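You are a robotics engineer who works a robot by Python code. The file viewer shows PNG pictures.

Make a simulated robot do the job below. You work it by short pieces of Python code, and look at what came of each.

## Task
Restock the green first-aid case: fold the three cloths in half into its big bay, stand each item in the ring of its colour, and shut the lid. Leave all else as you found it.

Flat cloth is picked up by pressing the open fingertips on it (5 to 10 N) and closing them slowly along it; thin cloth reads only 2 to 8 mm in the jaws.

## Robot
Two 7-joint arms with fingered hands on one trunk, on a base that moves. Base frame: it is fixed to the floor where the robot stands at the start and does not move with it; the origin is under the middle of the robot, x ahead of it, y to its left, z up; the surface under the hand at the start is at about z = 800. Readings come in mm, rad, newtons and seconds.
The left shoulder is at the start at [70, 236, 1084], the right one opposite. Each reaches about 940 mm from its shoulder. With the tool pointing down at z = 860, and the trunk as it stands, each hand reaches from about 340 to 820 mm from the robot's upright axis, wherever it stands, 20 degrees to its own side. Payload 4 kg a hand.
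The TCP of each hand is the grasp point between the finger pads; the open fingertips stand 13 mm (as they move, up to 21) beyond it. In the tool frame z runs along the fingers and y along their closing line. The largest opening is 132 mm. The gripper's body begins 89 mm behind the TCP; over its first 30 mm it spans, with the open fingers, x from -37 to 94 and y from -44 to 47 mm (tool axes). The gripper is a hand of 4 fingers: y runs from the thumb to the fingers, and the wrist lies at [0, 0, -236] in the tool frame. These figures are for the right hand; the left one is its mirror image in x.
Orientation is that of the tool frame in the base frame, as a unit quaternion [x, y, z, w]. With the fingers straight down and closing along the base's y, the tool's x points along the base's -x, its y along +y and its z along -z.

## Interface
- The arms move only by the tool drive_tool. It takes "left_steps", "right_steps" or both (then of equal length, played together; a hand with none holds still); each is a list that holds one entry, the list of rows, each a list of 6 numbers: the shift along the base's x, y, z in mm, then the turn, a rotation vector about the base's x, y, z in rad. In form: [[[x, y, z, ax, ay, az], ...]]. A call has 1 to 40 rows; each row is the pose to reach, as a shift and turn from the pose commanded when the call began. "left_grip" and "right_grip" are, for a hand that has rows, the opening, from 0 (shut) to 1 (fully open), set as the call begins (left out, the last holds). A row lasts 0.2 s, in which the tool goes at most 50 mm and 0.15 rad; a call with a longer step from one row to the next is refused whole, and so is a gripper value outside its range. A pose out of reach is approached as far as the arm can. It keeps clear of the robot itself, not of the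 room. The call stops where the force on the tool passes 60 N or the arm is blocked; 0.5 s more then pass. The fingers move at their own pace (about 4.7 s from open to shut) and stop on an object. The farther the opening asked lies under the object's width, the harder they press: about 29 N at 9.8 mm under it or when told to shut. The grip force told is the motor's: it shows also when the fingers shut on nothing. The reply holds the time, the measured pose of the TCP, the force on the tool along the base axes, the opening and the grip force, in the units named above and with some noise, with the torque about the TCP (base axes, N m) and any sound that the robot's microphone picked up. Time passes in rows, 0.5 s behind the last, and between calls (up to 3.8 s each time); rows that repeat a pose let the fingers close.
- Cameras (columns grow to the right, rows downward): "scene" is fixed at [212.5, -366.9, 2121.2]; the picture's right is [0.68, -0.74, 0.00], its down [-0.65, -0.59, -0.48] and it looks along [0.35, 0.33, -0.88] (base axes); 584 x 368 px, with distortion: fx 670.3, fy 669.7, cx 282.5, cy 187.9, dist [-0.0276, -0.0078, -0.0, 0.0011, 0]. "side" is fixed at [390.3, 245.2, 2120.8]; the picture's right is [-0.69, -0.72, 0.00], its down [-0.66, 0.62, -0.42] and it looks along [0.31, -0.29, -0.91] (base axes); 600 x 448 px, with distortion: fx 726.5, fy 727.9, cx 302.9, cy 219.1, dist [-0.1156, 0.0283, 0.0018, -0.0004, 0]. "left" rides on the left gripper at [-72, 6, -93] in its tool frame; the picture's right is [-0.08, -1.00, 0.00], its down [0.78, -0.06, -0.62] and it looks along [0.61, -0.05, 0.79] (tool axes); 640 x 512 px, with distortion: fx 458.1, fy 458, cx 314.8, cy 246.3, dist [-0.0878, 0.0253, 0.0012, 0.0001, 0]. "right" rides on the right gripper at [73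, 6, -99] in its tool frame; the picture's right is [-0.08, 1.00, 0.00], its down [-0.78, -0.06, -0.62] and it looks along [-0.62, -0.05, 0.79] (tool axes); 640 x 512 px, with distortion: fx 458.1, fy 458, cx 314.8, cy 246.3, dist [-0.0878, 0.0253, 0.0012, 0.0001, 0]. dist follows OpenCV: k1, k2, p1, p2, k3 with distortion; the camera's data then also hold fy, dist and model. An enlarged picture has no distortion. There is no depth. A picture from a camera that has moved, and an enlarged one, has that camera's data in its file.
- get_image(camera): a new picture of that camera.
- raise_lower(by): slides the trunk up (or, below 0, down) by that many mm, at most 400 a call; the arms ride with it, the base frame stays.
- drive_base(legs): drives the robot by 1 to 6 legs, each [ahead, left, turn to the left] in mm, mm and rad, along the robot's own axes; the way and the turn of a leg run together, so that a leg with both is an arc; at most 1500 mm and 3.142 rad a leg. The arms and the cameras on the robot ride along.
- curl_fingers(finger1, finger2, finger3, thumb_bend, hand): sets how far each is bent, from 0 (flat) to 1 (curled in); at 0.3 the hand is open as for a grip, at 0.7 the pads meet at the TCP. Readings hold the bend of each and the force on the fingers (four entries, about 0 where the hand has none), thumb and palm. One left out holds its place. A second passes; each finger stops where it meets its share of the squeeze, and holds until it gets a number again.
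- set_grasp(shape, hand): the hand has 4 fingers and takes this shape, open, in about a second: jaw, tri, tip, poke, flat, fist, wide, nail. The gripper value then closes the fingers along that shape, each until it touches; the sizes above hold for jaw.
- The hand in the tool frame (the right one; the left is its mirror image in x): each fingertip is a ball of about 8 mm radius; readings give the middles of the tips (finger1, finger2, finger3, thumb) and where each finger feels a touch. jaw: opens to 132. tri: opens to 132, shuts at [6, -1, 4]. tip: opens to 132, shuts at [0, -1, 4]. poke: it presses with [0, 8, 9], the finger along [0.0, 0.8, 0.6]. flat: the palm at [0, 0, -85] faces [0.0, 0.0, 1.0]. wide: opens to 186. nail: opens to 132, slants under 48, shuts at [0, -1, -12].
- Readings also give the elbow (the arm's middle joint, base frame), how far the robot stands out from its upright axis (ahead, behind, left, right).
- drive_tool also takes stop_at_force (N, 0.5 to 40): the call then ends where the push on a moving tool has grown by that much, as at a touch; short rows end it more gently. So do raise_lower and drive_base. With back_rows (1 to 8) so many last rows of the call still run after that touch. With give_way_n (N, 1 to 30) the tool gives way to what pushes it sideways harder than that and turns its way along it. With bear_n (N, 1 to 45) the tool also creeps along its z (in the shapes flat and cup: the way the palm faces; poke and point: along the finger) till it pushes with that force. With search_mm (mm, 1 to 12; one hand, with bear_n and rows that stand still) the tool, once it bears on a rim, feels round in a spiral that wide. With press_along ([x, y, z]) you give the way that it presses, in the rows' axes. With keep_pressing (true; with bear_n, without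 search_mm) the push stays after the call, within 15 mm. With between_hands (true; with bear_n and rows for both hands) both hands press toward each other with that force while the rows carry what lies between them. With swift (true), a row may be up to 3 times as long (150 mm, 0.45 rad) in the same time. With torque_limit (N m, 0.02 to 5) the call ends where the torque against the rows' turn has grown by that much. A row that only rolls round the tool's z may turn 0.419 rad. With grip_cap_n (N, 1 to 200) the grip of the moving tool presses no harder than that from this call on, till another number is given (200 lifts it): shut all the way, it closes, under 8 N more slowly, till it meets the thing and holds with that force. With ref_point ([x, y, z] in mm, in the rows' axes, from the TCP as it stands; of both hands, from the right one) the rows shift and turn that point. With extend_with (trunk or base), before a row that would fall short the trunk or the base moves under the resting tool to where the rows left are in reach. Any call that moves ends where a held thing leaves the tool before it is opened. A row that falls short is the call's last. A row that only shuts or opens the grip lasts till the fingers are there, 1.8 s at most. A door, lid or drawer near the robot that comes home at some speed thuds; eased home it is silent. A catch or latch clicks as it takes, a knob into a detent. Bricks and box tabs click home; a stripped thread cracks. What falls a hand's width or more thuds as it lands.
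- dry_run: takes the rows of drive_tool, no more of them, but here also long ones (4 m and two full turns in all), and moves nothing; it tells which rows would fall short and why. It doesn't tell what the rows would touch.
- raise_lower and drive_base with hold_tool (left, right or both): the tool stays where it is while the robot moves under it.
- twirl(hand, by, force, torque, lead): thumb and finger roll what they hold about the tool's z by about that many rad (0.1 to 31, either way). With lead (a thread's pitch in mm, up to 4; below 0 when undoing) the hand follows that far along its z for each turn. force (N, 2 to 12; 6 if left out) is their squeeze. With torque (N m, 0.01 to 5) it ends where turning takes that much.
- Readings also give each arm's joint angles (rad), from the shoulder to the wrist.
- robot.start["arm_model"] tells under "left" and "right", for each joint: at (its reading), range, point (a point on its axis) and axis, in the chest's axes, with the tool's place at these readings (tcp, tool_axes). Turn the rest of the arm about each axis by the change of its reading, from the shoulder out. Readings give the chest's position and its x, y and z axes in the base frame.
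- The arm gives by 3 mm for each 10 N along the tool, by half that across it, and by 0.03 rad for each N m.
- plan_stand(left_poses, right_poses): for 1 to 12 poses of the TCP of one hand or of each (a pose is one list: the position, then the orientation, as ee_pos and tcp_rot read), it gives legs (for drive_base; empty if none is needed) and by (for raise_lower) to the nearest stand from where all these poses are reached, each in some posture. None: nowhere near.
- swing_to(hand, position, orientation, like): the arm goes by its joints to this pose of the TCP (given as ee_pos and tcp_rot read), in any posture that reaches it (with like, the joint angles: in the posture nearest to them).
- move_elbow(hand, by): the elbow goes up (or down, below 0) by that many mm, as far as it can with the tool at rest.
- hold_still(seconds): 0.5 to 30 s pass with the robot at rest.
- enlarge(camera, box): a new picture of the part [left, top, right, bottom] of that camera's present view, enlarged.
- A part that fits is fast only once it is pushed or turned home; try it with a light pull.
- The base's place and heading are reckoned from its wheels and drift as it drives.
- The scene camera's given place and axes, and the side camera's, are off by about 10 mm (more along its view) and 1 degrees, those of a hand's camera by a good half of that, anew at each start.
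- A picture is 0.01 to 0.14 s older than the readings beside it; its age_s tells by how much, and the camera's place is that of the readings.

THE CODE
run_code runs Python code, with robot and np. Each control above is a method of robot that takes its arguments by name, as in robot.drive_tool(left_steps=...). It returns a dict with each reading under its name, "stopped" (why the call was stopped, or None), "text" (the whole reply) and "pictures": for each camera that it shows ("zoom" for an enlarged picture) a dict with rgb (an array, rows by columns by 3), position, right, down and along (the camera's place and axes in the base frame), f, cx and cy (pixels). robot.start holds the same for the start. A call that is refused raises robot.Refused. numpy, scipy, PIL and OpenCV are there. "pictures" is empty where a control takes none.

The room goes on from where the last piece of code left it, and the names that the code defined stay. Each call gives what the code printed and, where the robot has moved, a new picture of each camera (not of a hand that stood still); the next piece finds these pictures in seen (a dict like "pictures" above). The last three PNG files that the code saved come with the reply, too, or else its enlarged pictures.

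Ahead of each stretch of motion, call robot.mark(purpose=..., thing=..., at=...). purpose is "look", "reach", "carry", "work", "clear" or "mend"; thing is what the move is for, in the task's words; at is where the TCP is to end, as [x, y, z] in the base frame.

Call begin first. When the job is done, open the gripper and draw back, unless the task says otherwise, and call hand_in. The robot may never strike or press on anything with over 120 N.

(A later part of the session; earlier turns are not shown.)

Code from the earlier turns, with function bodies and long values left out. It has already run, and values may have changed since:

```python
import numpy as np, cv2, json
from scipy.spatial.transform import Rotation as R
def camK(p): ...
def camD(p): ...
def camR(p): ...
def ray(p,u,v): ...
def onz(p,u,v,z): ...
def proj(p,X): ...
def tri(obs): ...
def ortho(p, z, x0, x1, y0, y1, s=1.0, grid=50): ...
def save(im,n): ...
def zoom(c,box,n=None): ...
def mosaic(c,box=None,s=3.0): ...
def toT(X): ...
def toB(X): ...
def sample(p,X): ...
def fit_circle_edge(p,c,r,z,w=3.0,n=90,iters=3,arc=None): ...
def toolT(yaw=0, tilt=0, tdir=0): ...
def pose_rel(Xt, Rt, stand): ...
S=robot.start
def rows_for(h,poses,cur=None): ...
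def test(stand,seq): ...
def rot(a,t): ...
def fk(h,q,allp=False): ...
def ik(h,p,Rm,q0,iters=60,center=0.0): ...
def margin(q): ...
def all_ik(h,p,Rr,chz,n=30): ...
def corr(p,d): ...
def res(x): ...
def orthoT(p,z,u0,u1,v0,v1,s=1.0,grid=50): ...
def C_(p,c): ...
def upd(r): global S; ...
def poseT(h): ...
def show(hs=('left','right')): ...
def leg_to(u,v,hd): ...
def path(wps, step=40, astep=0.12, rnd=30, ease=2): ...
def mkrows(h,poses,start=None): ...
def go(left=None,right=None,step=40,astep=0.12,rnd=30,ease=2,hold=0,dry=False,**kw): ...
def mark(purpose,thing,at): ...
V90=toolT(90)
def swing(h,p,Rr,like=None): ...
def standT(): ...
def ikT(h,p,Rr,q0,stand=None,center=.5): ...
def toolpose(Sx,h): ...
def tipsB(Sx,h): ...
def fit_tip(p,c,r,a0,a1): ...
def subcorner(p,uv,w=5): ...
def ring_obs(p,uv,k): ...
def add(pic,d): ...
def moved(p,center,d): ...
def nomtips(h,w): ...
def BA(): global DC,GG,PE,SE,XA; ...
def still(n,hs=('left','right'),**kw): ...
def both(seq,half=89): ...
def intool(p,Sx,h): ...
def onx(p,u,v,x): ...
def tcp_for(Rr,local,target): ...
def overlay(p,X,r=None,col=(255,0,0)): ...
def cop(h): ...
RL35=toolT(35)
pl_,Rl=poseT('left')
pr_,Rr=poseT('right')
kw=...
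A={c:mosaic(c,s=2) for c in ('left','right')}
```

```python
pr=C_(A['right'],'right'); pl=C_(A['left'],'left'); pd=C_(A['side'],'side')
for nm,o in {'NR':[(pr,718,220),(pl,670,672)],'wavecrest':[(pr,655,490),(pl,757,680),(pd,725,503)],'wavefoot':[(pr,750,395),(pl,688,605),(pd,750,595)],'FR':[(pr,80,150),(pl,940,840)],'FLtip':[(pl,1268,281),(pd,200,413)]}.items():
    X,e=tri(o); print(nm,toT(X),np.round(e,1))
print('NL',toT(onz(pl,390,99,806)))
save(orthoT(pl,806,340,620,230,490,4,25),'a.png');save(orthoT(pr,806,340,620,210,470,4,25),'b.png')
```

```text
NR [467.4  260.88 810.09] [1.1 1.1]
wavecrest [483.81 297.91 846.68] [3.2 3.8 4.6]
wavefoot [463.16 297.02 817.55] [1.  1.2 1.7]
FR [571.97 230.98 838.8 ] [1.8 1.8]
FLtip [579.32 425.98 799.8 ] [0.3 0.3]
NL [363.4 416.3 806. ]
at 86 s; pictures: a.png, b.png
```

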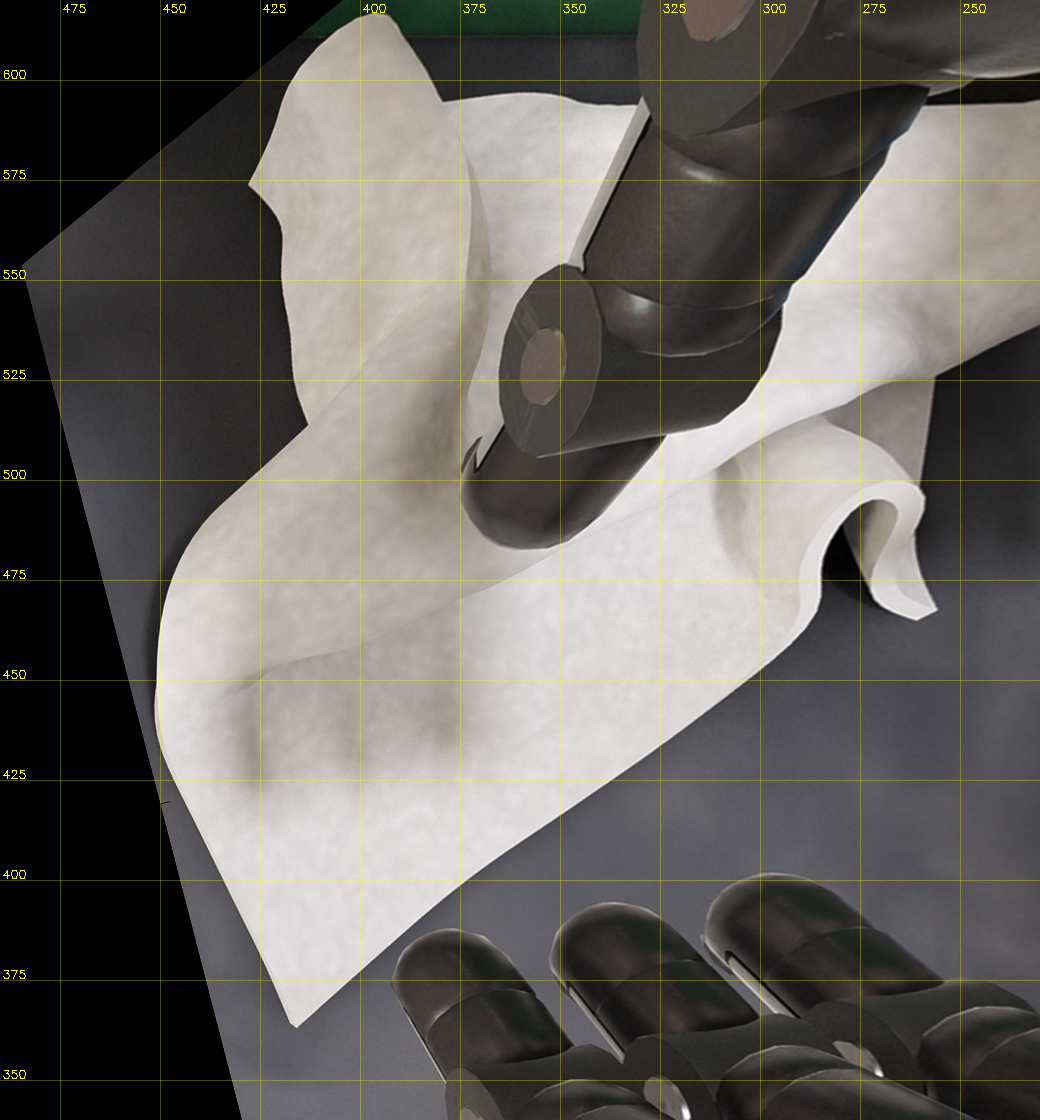

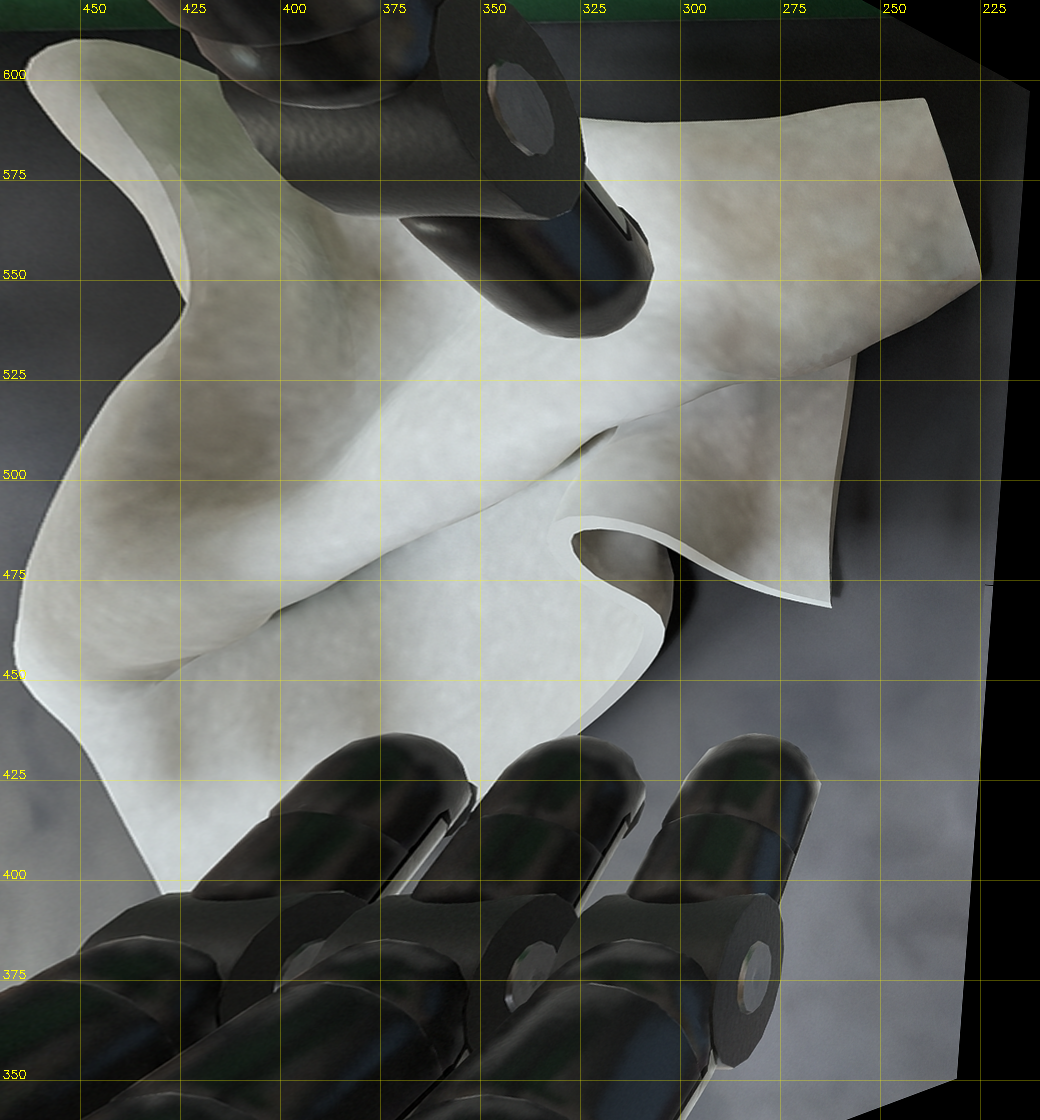

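```python
RLg=toolT(126); RRg=toolT(180)
cl=np.array([416,411.5]); cr=np.array([490,295])
kw=dict(left=[([*cl,870],RLg),([*cl,823],RLg)],right=[([*cr,872],RRg),([*cr,825],RRg)])
go(**kw,step=20,dry=True)
mark('mend','white cloth',[*cr,825])
r=go(**kw,step=20,rnd=15,left_grip=46/132,right_grip=46/132); show()
print(toT(tipsB(S,'left')),toT(tipsB(S,'right')))
```

```text
18 rows; ['every row is in reach', 'left fingertips at the last pose, as now bent (base frame): [[499.0, 246.0, 818.0], [505.0, 224.0, 818.0], [511.0, 202.0, 817.0], [570.0, 242.0, 819.0]]']
t 89.5 stopped: None base [69.8, 192.1, -0.368] chest z 1084.5
left uvz [415.  411.8 823.2] z [-0.01 -0.01 -1.  ] y [-0.81 -0.59  0.01] F [-0.4 -0.1  0.1] w 46.4 g 0.0 ff [0.0, 0.0, 0.1, 0.1, 0.1, 0.0]
    q [ 2.2   0.77 -2.16  2.27 -1.19  0.26  0.48] tips [[-22.6, 31.4, 5.6], [-0.4, 31.1, 4.7], [23.0, 30.8, 5.1], [-0.5, -32.5, 2.9]]
right uvz [489.8 295.3 824.2] z [-0.01 -0.   -1.  ] y [-0.01 -1.    0.  ] F [ 0.  -0.1  0.2] w 46.4 g 0.1 ff [0.0, 0.0, 0.0, 0.0, 0.0, 0.0]
    q [ 2.2  -0.19 -2.2   1.56 -0.81  0.62 -1.34] tips [[22.8, 31.1, 5.3], [0.0, 30.6, 5.3], [-22.1, 30.7, 5.0], [0.1, -32.8, 3.5]]
[[376.25 411.49 817.79]
 [389.57 393.73 818.78]
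 [403.58 374.99 818.49]
 [440.92 431.27 820.  ]] [[512.45 264.06 818.87]
 [489.65 264.68 818.99]
 [467.55 264.69 819.42]
 [490.07 328.08 820.6 ]]
at 90 s; pictures: scene, right, left, side
```

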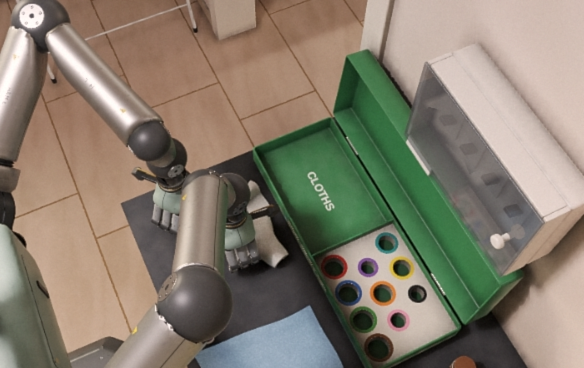

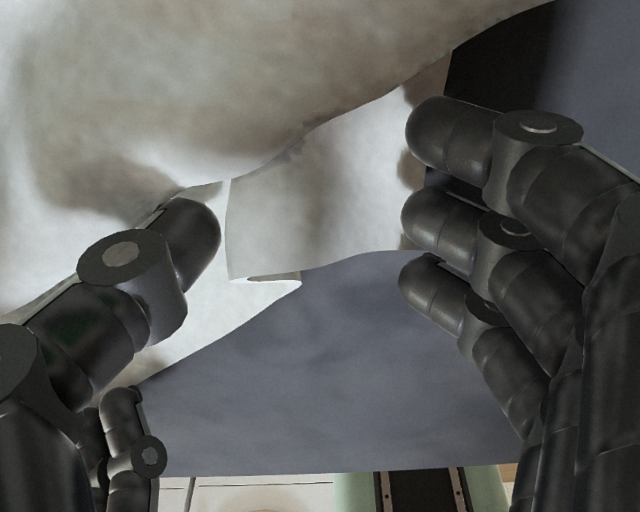

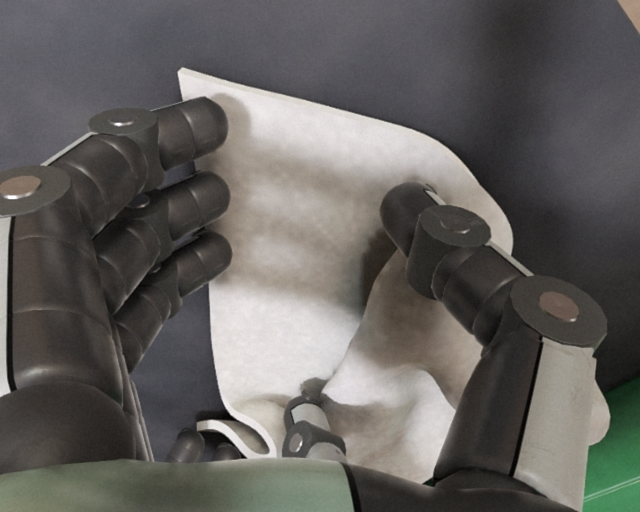

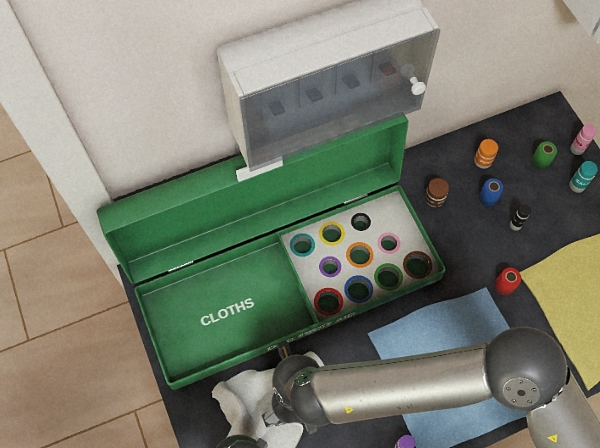

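```python
pl_,Rl=poseT('left'); pr_,Rr=poseT('right')
r=go(left=[(pl_+[5,2,-2],RLg)],right=[(pr_+[0,2,0],Rr)],step=3,hold=6,right_grip=0,grip_cap_n=13)
r=still(4,hs=('left',),bear_n=7); show(); print(cop('left'))
r=still(9,hs=('left',),bear_n=7,left_grip=0,grip_cap_n=18); show()
```

```text
t 93.1 stopped: None base [69.9, 192.1, -0.368] chest z 1084.6
left uvz [420.8 413.6 817.7] z [-0.  0. -1.] y [-0.81 -0.59 -0.  ] F [-0.6  0.1  6.1] w 46.4 g 0.0 ff [0.0, 0.0, 0.1, 0.1, 0.0, 0.0]
    q [ 2.19  0.76 -2.16  2.25 -1.19  0.24  0.47] tips [[-22.6, 31.4, 5.6], [-0.4, 31.1, 4.7], [23.0, 30.8, 5.1], [-0.5, -32.5, 2.9]]
right uvz [489.5 296.5 824.5] z [-0.01 -0.   -1.  ] y [-0.01 -1.    0.  ] F [ 0.1 -0.1  0.4] w 0.0 g 12.6 ff [0.0, 0.0, 0.0, 0.0, 0.0, 0.0]
    q [ 2.2  -0.2  -2.2   1.55 -0.81  0.62 -1.34] tips [[23.0, -1.1, 4.0], [-0.7, 8.0, 6.5], [-22.7, -3.9, 3.1], [0.2, -12.0, 3.9]]
[ 0.55 -7.51]
t 97.0 stopped: None base [69.8, 192.1, -0.368] chest z 1084.5
left uvz [420.3 412.7 816.9] z [ 0.  0. -1.] y [-0.81 -0.59 -0.  ] F [-0.2 -0.8  5.2] w 10.9 g 17.6 ff [0.0, 0.0, 0.0, 0.1, 0.0, 0.0]
    q [ 2.18  0.76 -2.16  2.25 -1.19  0.24  0.47] tips [[-22.8, 9.2, 2.3], [0.5, 19.1, 3.6], [22.8, 9.7, 4.0], [-0.1, -4.8, -0.1]]
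right uvz [489.5 296.5 824.5] z [-0.01 -0.   -1.  ] y [-0.01 -1.    0.  ] F [0.2 0.1 0.3] w 0.0 g 13.1 ff [0.0, 0.0, 0.1, 0.0, 0.0, 0.1]
    q [ 2.2  -0.2  -2.2   1.55 -0.81  0.62 -1.34] tips [[23.0, -1.1, 4.0], [-0.7, 8.0, 6.5], [-22.7, -3.9, 3.1], [0.2, -12.0, 3.9]]
at 97 s; pictures: scene, right, left, side
```

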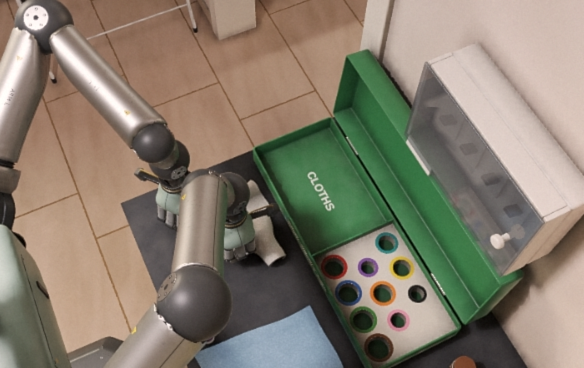

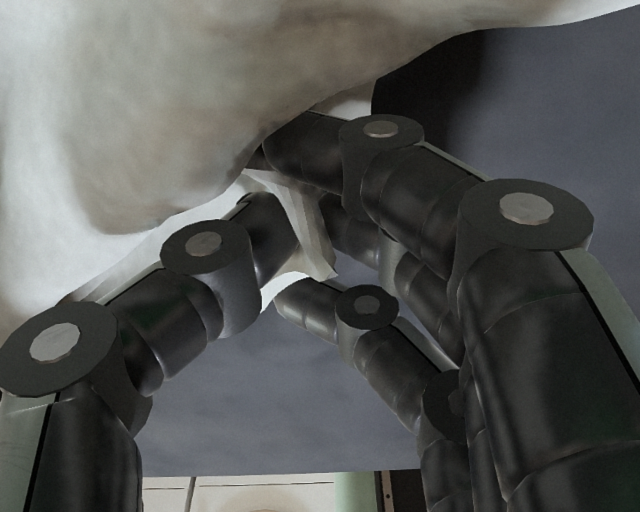

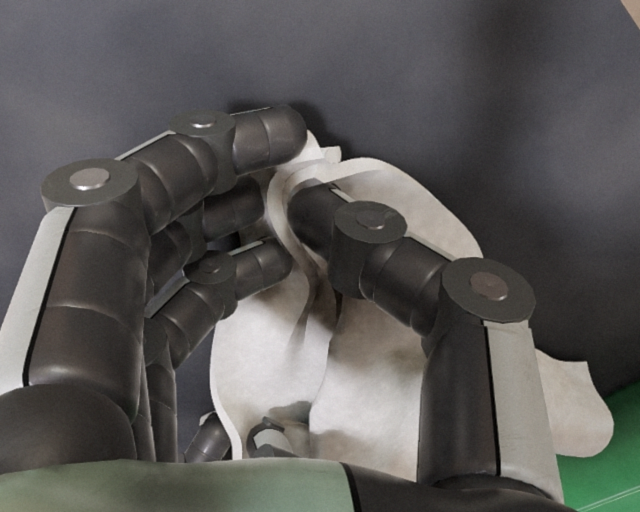

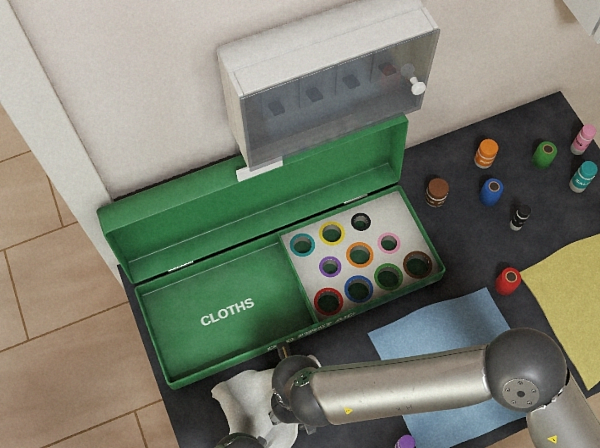

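```python
pl_,Rl=poseT('left'); pr_,Rr=poseT('right')
c0=(pl_+pr_)/2
def pair(c,ang,zl,zr,k=0.955):
    Rz=R.from_euler('z',ang,degrees=True)
    a=Rz.apply((pl_-c0)*k); b=Rz.apply((pr_-c0)*k)
    return (np.array([c[0]+a[0],c[1]+a[1],zl]),Rz*Rl),(np.array([c[0]+b[0],c[1]+b[1],zr]),Rz*Rr)
seq=[pair(c0[:2]+[5,0],0,860,865),pair([500,358],-20,1010,1012),pair([570,362],-33,1060,1060)]
kw=dict(left=[s[0] for s in seq],right=[s[1] for s in seq])
seq2=[pair([595,362],-33,1045,1045),pair([480,362],-33,915,915),pair([378,362],-33,828,830)]
go(left=[s[0] for s in seq+seq2],right=[s[1] for s in seq+seq2],step=40,dry=True)
print([ (s[0][0].round(),s[1][0].round()) for s in seq+seq2])
mark('mend','white cloth',seq[-1][1][0])
r=go(**kw,step=22,rnd=25,ease=3,grip_cap_n=13); show()
```

```text
19 rows; ["right hand would fall short: row 8, 9, 10, 11 (row 8: the arm would meet the robot's body; short by 17.0 mm and 0.052 rad; another posture of the arm reaches the last pose; with extend_with the robot looks for a place from which the rows are in reach)", 'left fingertips at the last pose, as now bent (base frame): [[510.0, 284.0, 822.0], [492.0, 266.0, 821.0], [493.0, 241.0, 821.0], [514.0, 259.0, 825.0]]']
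[(array([427., 410., 860.]), array([493., 299., 865.])), (array([ 488.,  421., 1010.]), array([ 512.,  295., 1012.])), (array([ 573.,  426., 1060.]), array([ 567.,  298., 1060.])), (array([ 598.,  426., 1045.]), array([ 592.,  298., 1045.])), (array([483., 426., 915.]), array([477., 298., 915.])), (array([381., 426., 828.]), array([375., 298., 830.]))]
!! right hand out of reach, approached as far as the arm can: row 13 (row 13: the arm would meet the robot's body; short by 10.0 mm and 0.035 rad)
t 100.7 stopped: None base [69.9, 192.1, -0.368] chest z 1083.3
left uvz [ 527.8  424.3 1030.3] z [ 0.01  0.01 -1.  ] y [-0.98 -0.17 -0.01] F [-0.3 -0.2 -0.1] w 5.2 g 13.0 ff [0.1, 0.0, 0.0, 0.0, 0.0, 0.0]
    q [ 2.65  0.41 -2.45  1.7  -1.17  0.89 -0.37] tips [[-22.7, 6.3, 2.4], [0.0, 19.2, 5.6], [23.0, 6.8, 4.9], [0.3, -4.3, 0.8]]
right uvz [ 530.7  296.3 1027.3] z [-0.01 -0.   -1.  ] y [-0.41 -0.91  0.01] F [0.3 0.2 0.1] w 0.0 g 12.9 ff [0.1, 0.0, 0.1, 0.0, 0.1, 0.1]
    q [ 2.47 -0.27 -2.23  1.18 -1.04  1.15 -1.27] tips [[22.8, -1.7, 4.0], [-0.5, 9.3, 7.1], [-22.7, -4.8, 3.4], [0.1, -11.0, 3.5]]
at 101 s; pictures: scene, right, left, side
```

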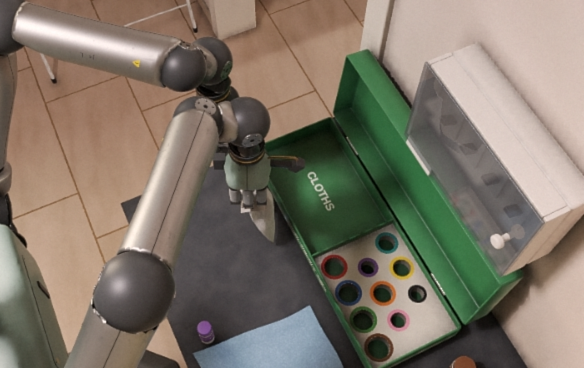

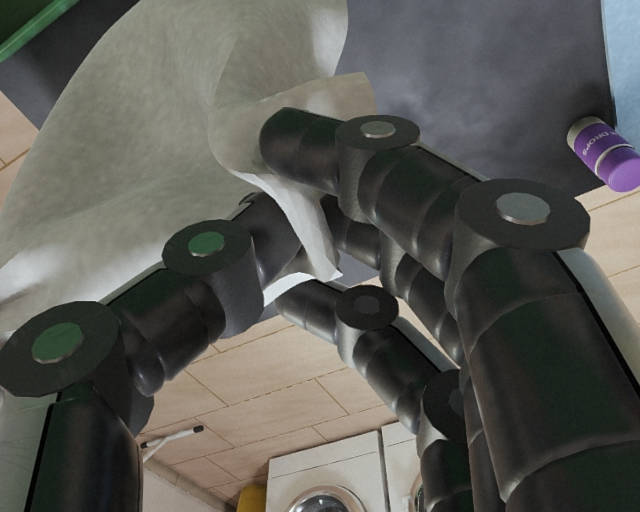

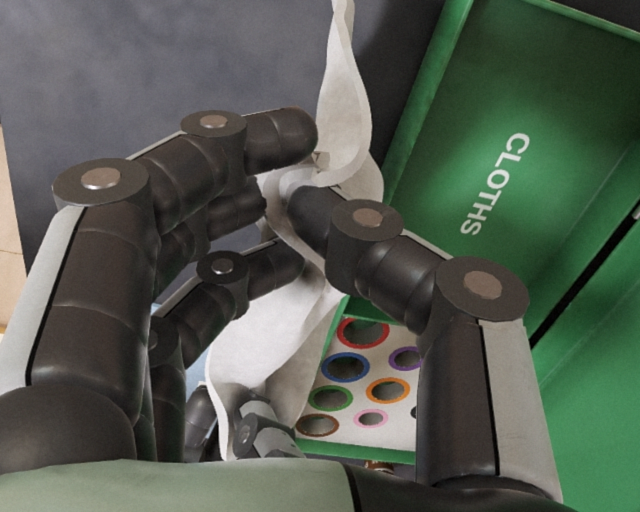

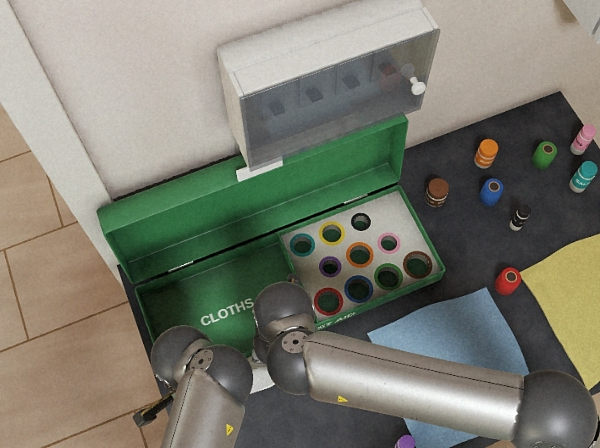

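```python
def reach_ok(**kw):
    kk={k:v for k,v in kw.items() if k in('left','right','step','astep','rnd','ease')}
    wps={h:[poseT(h)]+[(np.array(p,float),Rr) for p,Rr in kk[h]] for h in ('left','right') if kk.get(h)}
    pp=path(wps,kk.get('step',40),kk.get('astep',.12),kk.get('rnd',30),kk.get('ease',2))
    t=robot.dry_run(**{h+'_steps':mkrows(h,pp[h]) for h in pp})['text']
    ok=t.startswith('every row is in reach')
    if not ok: print('NOT IN REACH',[l for l in t.split('\n') if 'short' in l])
    return ok
def sgo(**kw):
    if not reach_ok(**kw): raise RuntimeError('out of reach')
    return go(**kw)
def tl(w,t): return (w[0],R.from_rotvec([0,-np.radians(t),0])*w[1])
for t in (15,22,30):
    seq=[[tl(w,t) for w in pair([596,358],-33,1050,1050)],[tl(w,t*.7) for w in pair([580,358],-33,1010,1010)],[tl(w,t*.3) for w in pair([480,358],-33,905,905)],pair([378,358],-33,828,830)]
    kw=dict(left=[s[0] for s in seq],right=[s[1] for s in seq],step=22,rnd=15,ease=3)
    if reach_ok(**kw): break
else: raise RuntimeError
print(t)
mark('mend','white cloth',seq[-1][1][0])
r=go(**kw); show()
zoom('side',[150,310,350,448],'a.png');
```

```text
15
t 109.1 stopped: None base [69.9, 192.1, -0.368] chest z 1083.4
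left uvz [379.7 422.5 827.9] z [ 0. -0. -1.] y [-1.   -0.06 -0.  ] F [-0.1 -0.5 -0.2] w 3.4 g 13.2 ff [0.1, 0.0, 0.1, 0.1, 0.0, 0.0]
    q [ 2.28  0.82 -2.2   2.4  -1.18  0.26 -0.03] tips [[-23.0, 4.0, 3.2], [-0.4, 18.0, 5.8], [22.6, 5.8, 3.7], [-0.1, -3.8, 1.7]]
right uvz [375.2 292.7 830.4] z [-0.  0. -1.] y [-0.55 -0.84 -0.  ] F [0.4 0.1 0.1] w 0.0 g 13.1 ff [0.0, 0.0, 0.0, 0.0, 0.1, 0.0]
    q [ 2.17 -0.09 -1.93  1.91 -0.97  0.43 -0.54] tips [[22.8, -1.7, 4.0], [-0.5, 9.3, 7.1], [-22.7, -4.8, 3.4], [-0.7, -10.8, 3.3]]
at 109 s; pictures: scene, right, left, side, a.png
```

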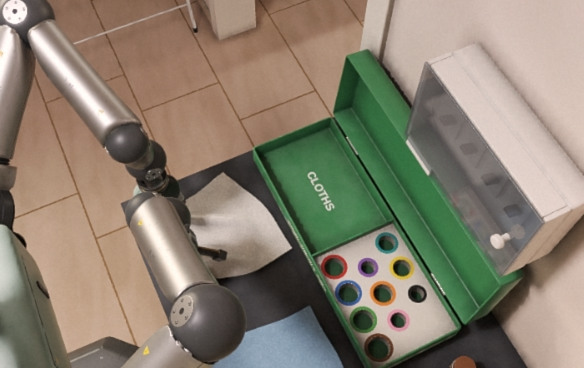

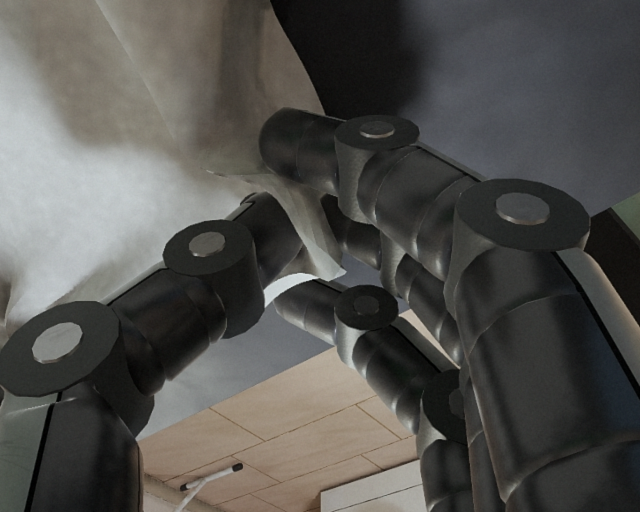

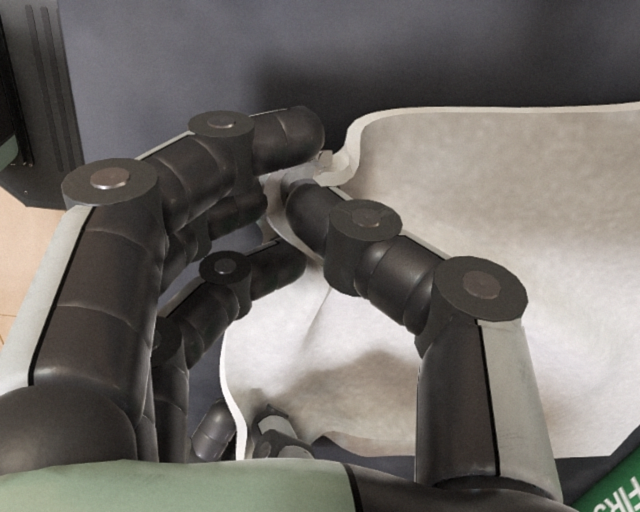

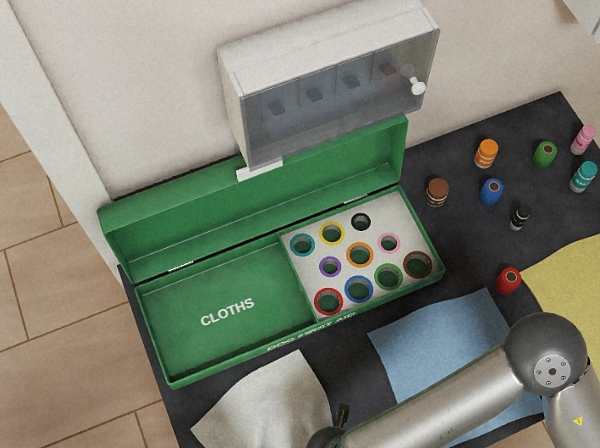

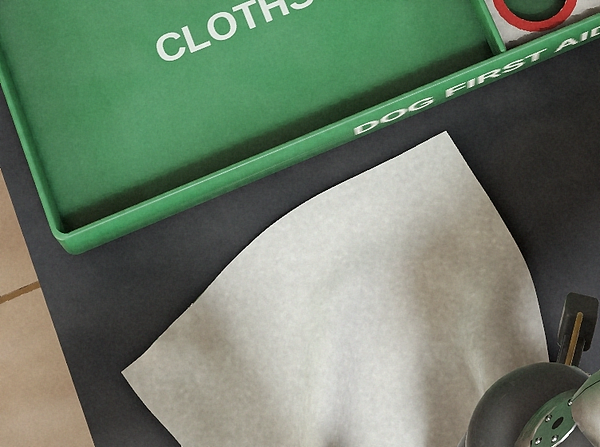

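```python
A={'scene':mosaic('scene',[130,150,320,300],s=4),'side':mosaic('side',[170,335,350,448],s=5),'right':mosaic('right',s=2)}; SA=dict(S)
save(orthoT(C_(A['scene'],'scene'),806,300,640,170,530,3,25),'a.png');save(orthoT(C_(A['side'],'side'),806,300,640,170,530,3,25),'b.png');save(A['right']['rgb'],'c.png')
```

```text
at 109 s; pictures: a.png, b.png, c.png
```

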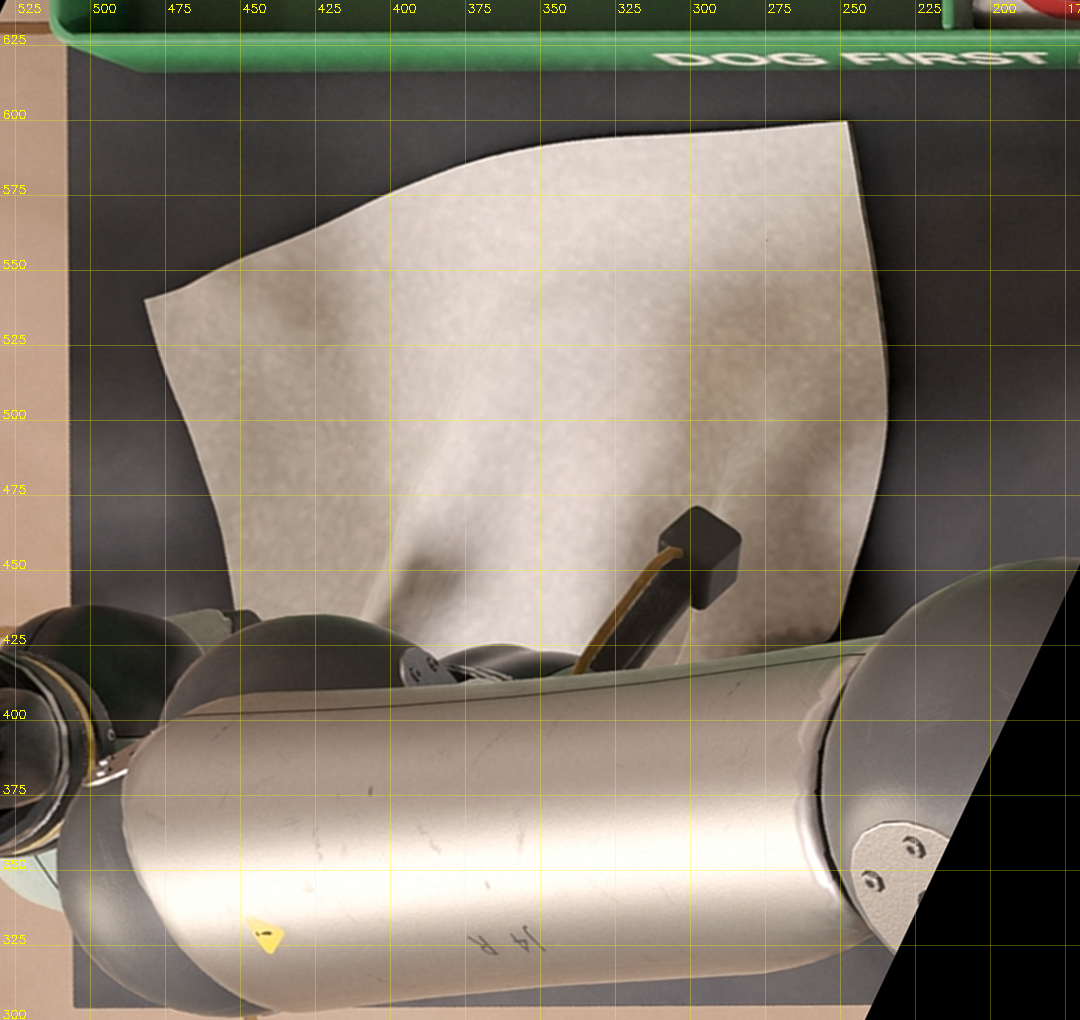

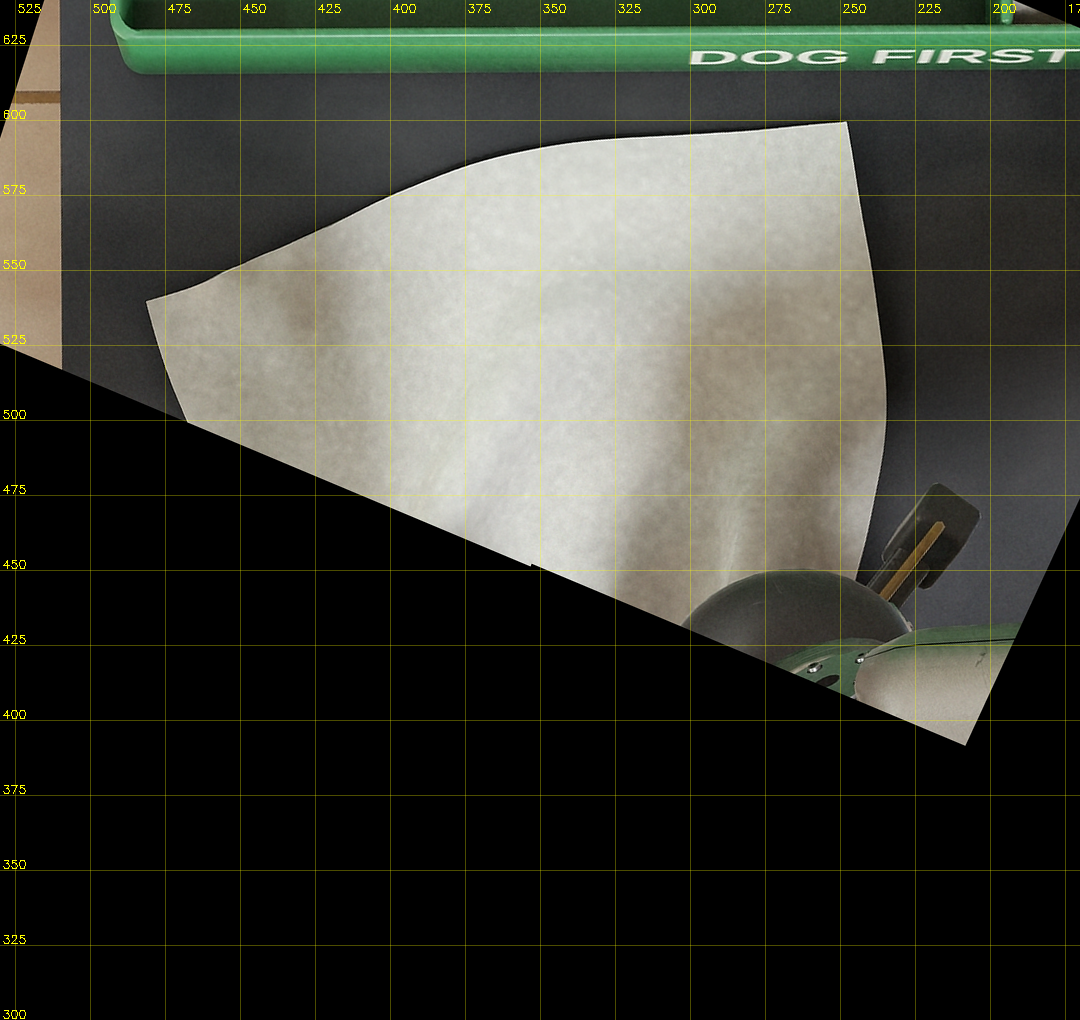

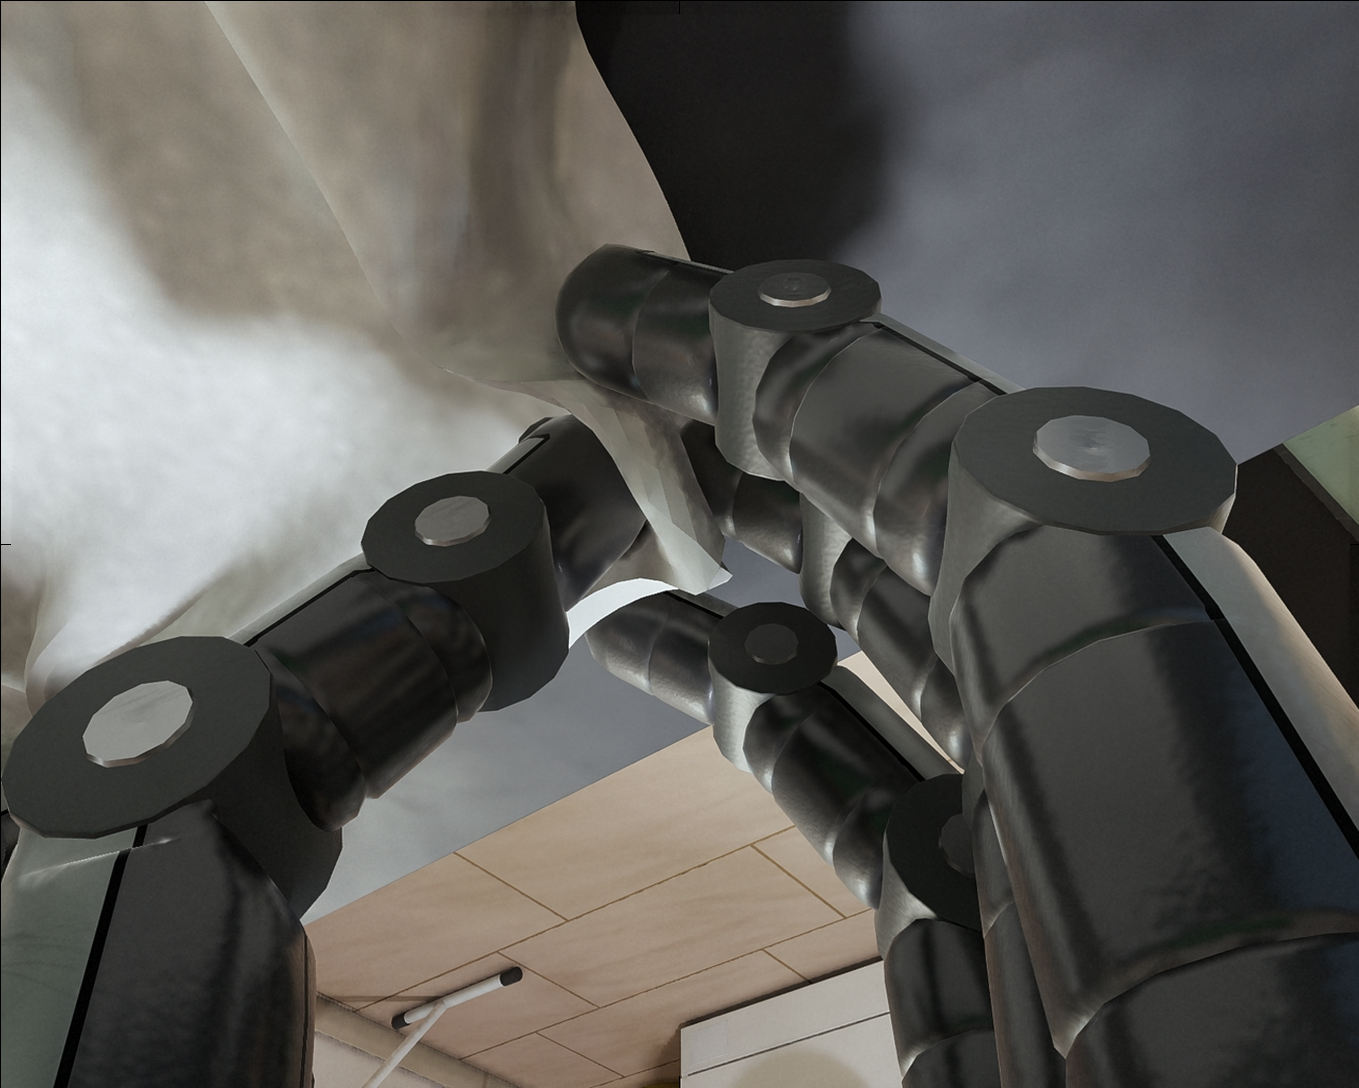

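```python
pl_,Rl=poseT('left'); pr_,Rr=poseT('right')
mark('mend','white cloth',[370,255,818])
r=go(left=[(pl_*[1,1,0]+[0,0,820],Rl)],right=[(pr_*[1,1,0]+[0,0,820],Rr)],step=8,grip_cap_n=8)
r=still(3,bear_n=5); show()
pl_,Rl=poseT('left'); pr_,Rr=poseT('right')
r=go(left=[(pl_+[-3,0,0],Rl)],right=[(pr_+[-6,-36,0],Rr)],step=3,ease=0,bear_n=5,left_grip=52/132,right_grip=70/132); show()
```

```text
t 111.0 stopped: None base [69.8, 192.1, -0.368] chest z 1083.8
left uvz [379.7 423.  820.2] z [ 0. -0. -1.] y [-1.   -0.06 -0.  ] F [-0.3  0.1  3.7] w 0.8 g 8.3 ff [0.0, 0.1, 0.1, 0.0, 0.0, 0.0]
    q [ 2.26  0.82 -2.2   2.4  -1.18  0.23 -0.03] tips [[-22.5, 5.0, 3.9], [-0.4, 18.0, 5.8], [23.1, 7.4, 5.3], [0.0, -2.6, 2.2]]
right uvz [374.6 294.  821.9] z [-0.01  0.01 -1.  ] y [-0.55 -0.84 -0.  ] F [-1.3  0.5  5.3] w 0.0 g 7.9 ff [0.0, 0.0, 0.0, 0.1, 0.1, 0.0]
    q [ 2.15 -0.1  -1.94  1.9  -0.97  0.41 -0.54] tips [[22.8, -1.7, 4.0], [-0.5, 9.3, 7.1], [-22.5, -2.4, 3.5], [-0.2, -9.9, 3.3]]
t 114.1 stopped: None base [69.9, 192.1, -0.368] chest z 1083.8
left uvz [375.3 422.6 817.4] z [-0. -0. -1.] y [-1.   -0.06  0.  ] F [-2.5 -0.1  4.1] w 41.5 g 0.4 ff [0.0, 0.1, 0.1, 0.1, 0.0, 0.1]
    q [ 2.25  0.82 -2.2   2.41 -1.17  0.23 -0.02] tips [[-23.5, 29.2, 5.1], [-0.3, 30.2, 5.3], [22.6, 29.5, 4.6], [-0.4, -29.1, 3.9]]
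right uvz [368.9 258.1 814.2] z [ 0.    0.01 -1.  ] y [-0.55 -0.84 -0.01] F [0.9 3.6 4.2] w 70.8 g 0.1 ff [0.3, 0.0, 0.0, 0.1, 0.1, 0.0]
    q [ 2.15 -0.01 -1.96  2.02 -0.96  0.35 -0.54] tips [[23.2, 43.3, 5.1], [0.5, 42.7, 5.0], [-23.6, 42.8, 5.1], [0.0, -46.0, 3.6]]
at 114 s; pictures: scene, right, left, side
```

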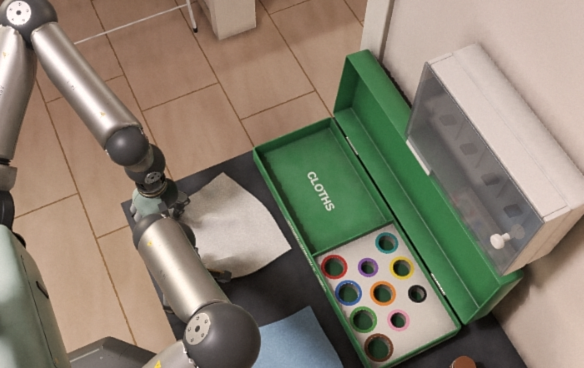

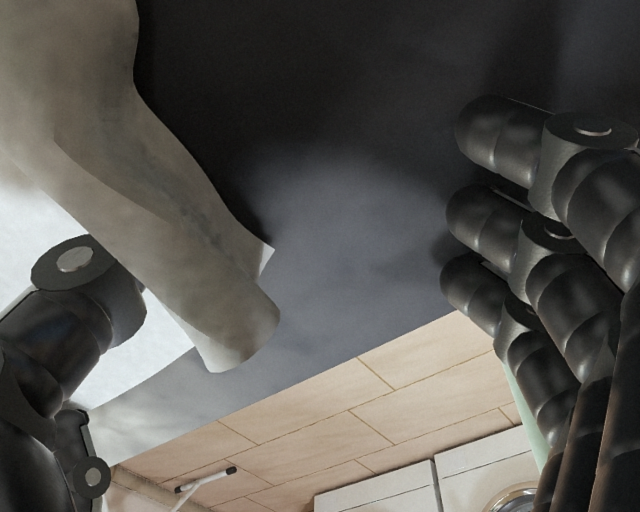

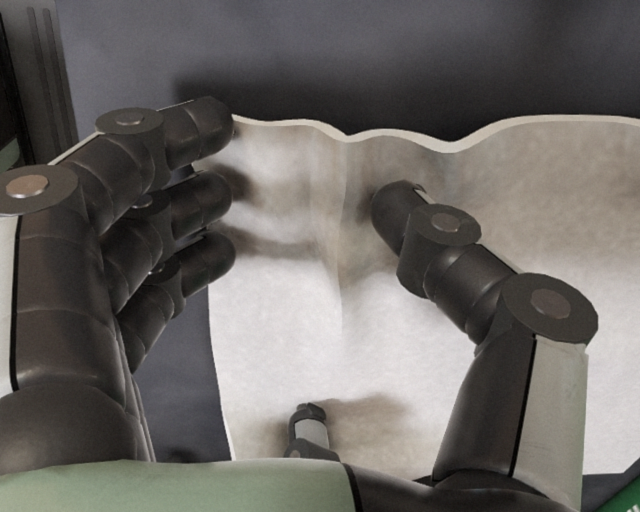

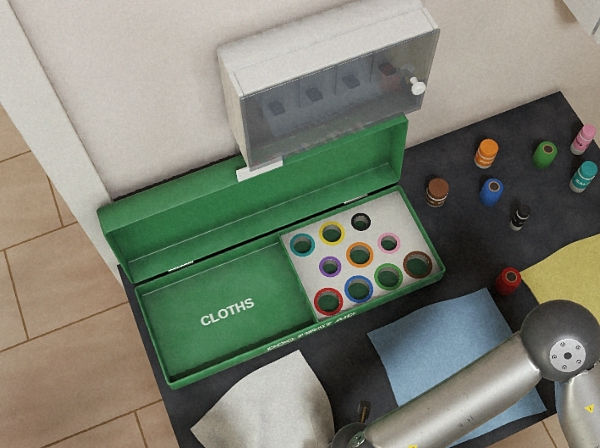

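```python
pr_,Rr=poseT('right'); th0=toT(tipsB(S,'right'))[3]; print(th0)
n=11; poses=[]
for i in range(1,n+1):
    f=i/n; w=70.8-min(i*5.6,56); Rq=toolT(147+20*f)
    th=th0+[2*f,-62*f,0]+np.array([0,0,7*min(1,i/2)])
    poses.append((tcp_for(Rq,[0,-w/2-10,4],th),Rq))
print(poses[-1][0])
rows=mkrows('right',poses)
print(robot.dry_run(right_steps=rows)['text'][:100])
mark('mend','white cloth',poses[-1][0])
r=upd(robot.drive_tool(right_steps=rows,right_grip=15/132)); show()
```

```text
[394.04 296.63 811.09]
[392.13 217.67 822.09]
every row is in reach
right fingertips at the last pose, as now bent (base frame): [[439.0, 11.0, 81
t 117.6 stopped: None base [69.8, 192.1, -0.368] chest z 1083.8
left uvz [375.2 422.6 817.4] z [-0. -0. -1.] y [-1.   -0.06  0.  ] F [-2.9 -0.3  4.2] w 41.4 g 0.6 ff [0.0, 0.0, 0.1, 0.0, 0.0, 0.1]
    q [ 2.25  0.82 -2.2   2.41 -1.17  0.23 -0.02] tips [[-23.5, 29.2, 5.1], [-0.3, 30.2, 5.3], [22.6, 29.5, 4.6], [-0.4, -29.1, 3.9]]
right uvz [391.5 216.2 820. ] z [ 0.   -0.01 -1.  ] y [-0.23 -0.97  0.01] F [0.1 0.3 0.1] w 17.7 g 3.1 ff [0.0, 0.1, 0.0, 0.0, 0.0, 0.1]
    q [ 2.2   0.07 -2.04  2.05 -0.93  0.38 -0.96] tips [[23.0, 14.2, 5.0], [-0.4, 13.5, 4.8], [-22.7, 13.8, 5.3], [0.4, -20.4, 3.1]]
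at 118 s; pictures: scene, right, side
```

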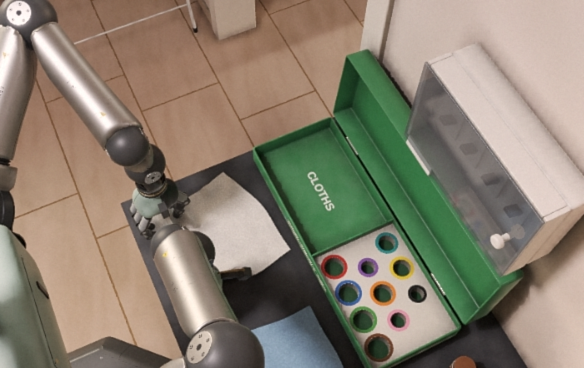

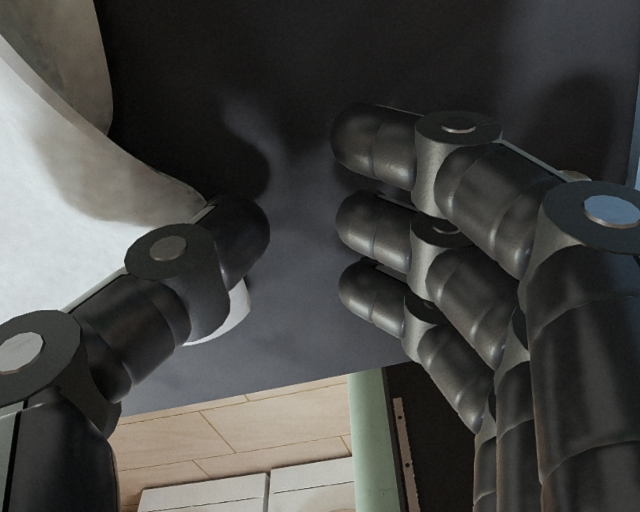

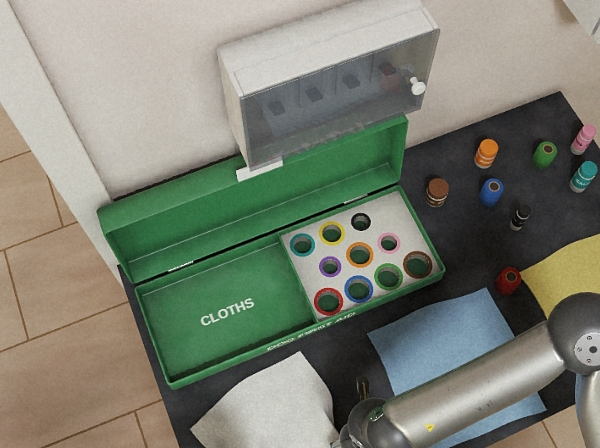

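```python
pl_,Rl=poseT('left'); pr_,Rr=poseT('right')
kw=dict(left=[(pl_+[3,0,35],Rl),([425,420,915],toolT(103))],right=[(pr_+[3,2,40],Rr),([468,265,915],toolT(103))])
mark('mend','white cloth',[468,265,915])
r=sgo(**kw,step=22,rnd=15,left_grip=62/132,right_grip=62/132); show()
A={c:mosaic(c,s=2) for c in ('left','right')}; SA=dict(S)
save(A['right']['rgb'],'a.png');save(orthoT(C_(A['left'],'left'),806,300,640,170,530,3,25),'b.png');save(orthoT(C_(A['right'],'right'),806,300,640,170,530,3,25),'c.png')
```

```text
t 120.9 stopped: None base [69.9, 192.1, -0.368] chest z 1082.6
left uvz [426.1 420.5 913.2] z [-0.  0. -1.] y [-0.98 -0.22  0.  ] F [-0.5 -0.3 -0.3] w 61.3 g 0.0 ff [0.0, 0.0, 0.0, 0.1, 0.0, 0.0]
    q [ 2.42  0.76 -2.12  2.2  -1.29  0.51 -0.01] tips [[-22.7, 39.0, 4.4], [0.8, 39.0, 5.7], [23.1, 38.9, 4.5], [-0.3, -39.9, 3.8]]
right uvz [468.5 265.5 915.3] z [-0. -0. -1.] y [-0.97 -0.23  0.  ] F [-0.   0.1 -0.1] w 61.3 g 0.0 ff [0.1, 0.0, 0.1, 0.0, 0.0, 0.1]
    q [ 2.23 -0.01 -1.92  1.64 -1.17  0.64 -0.15] tips [[22.8, 39.3, 5.2], [-0.5, 38.6, 5.0], [-23.1, 38.8, 5.4], [0.1, -40.1, 4.2]]
at 121 s; pictures: scene, right, left, side, a.png, b.png, c.png
```

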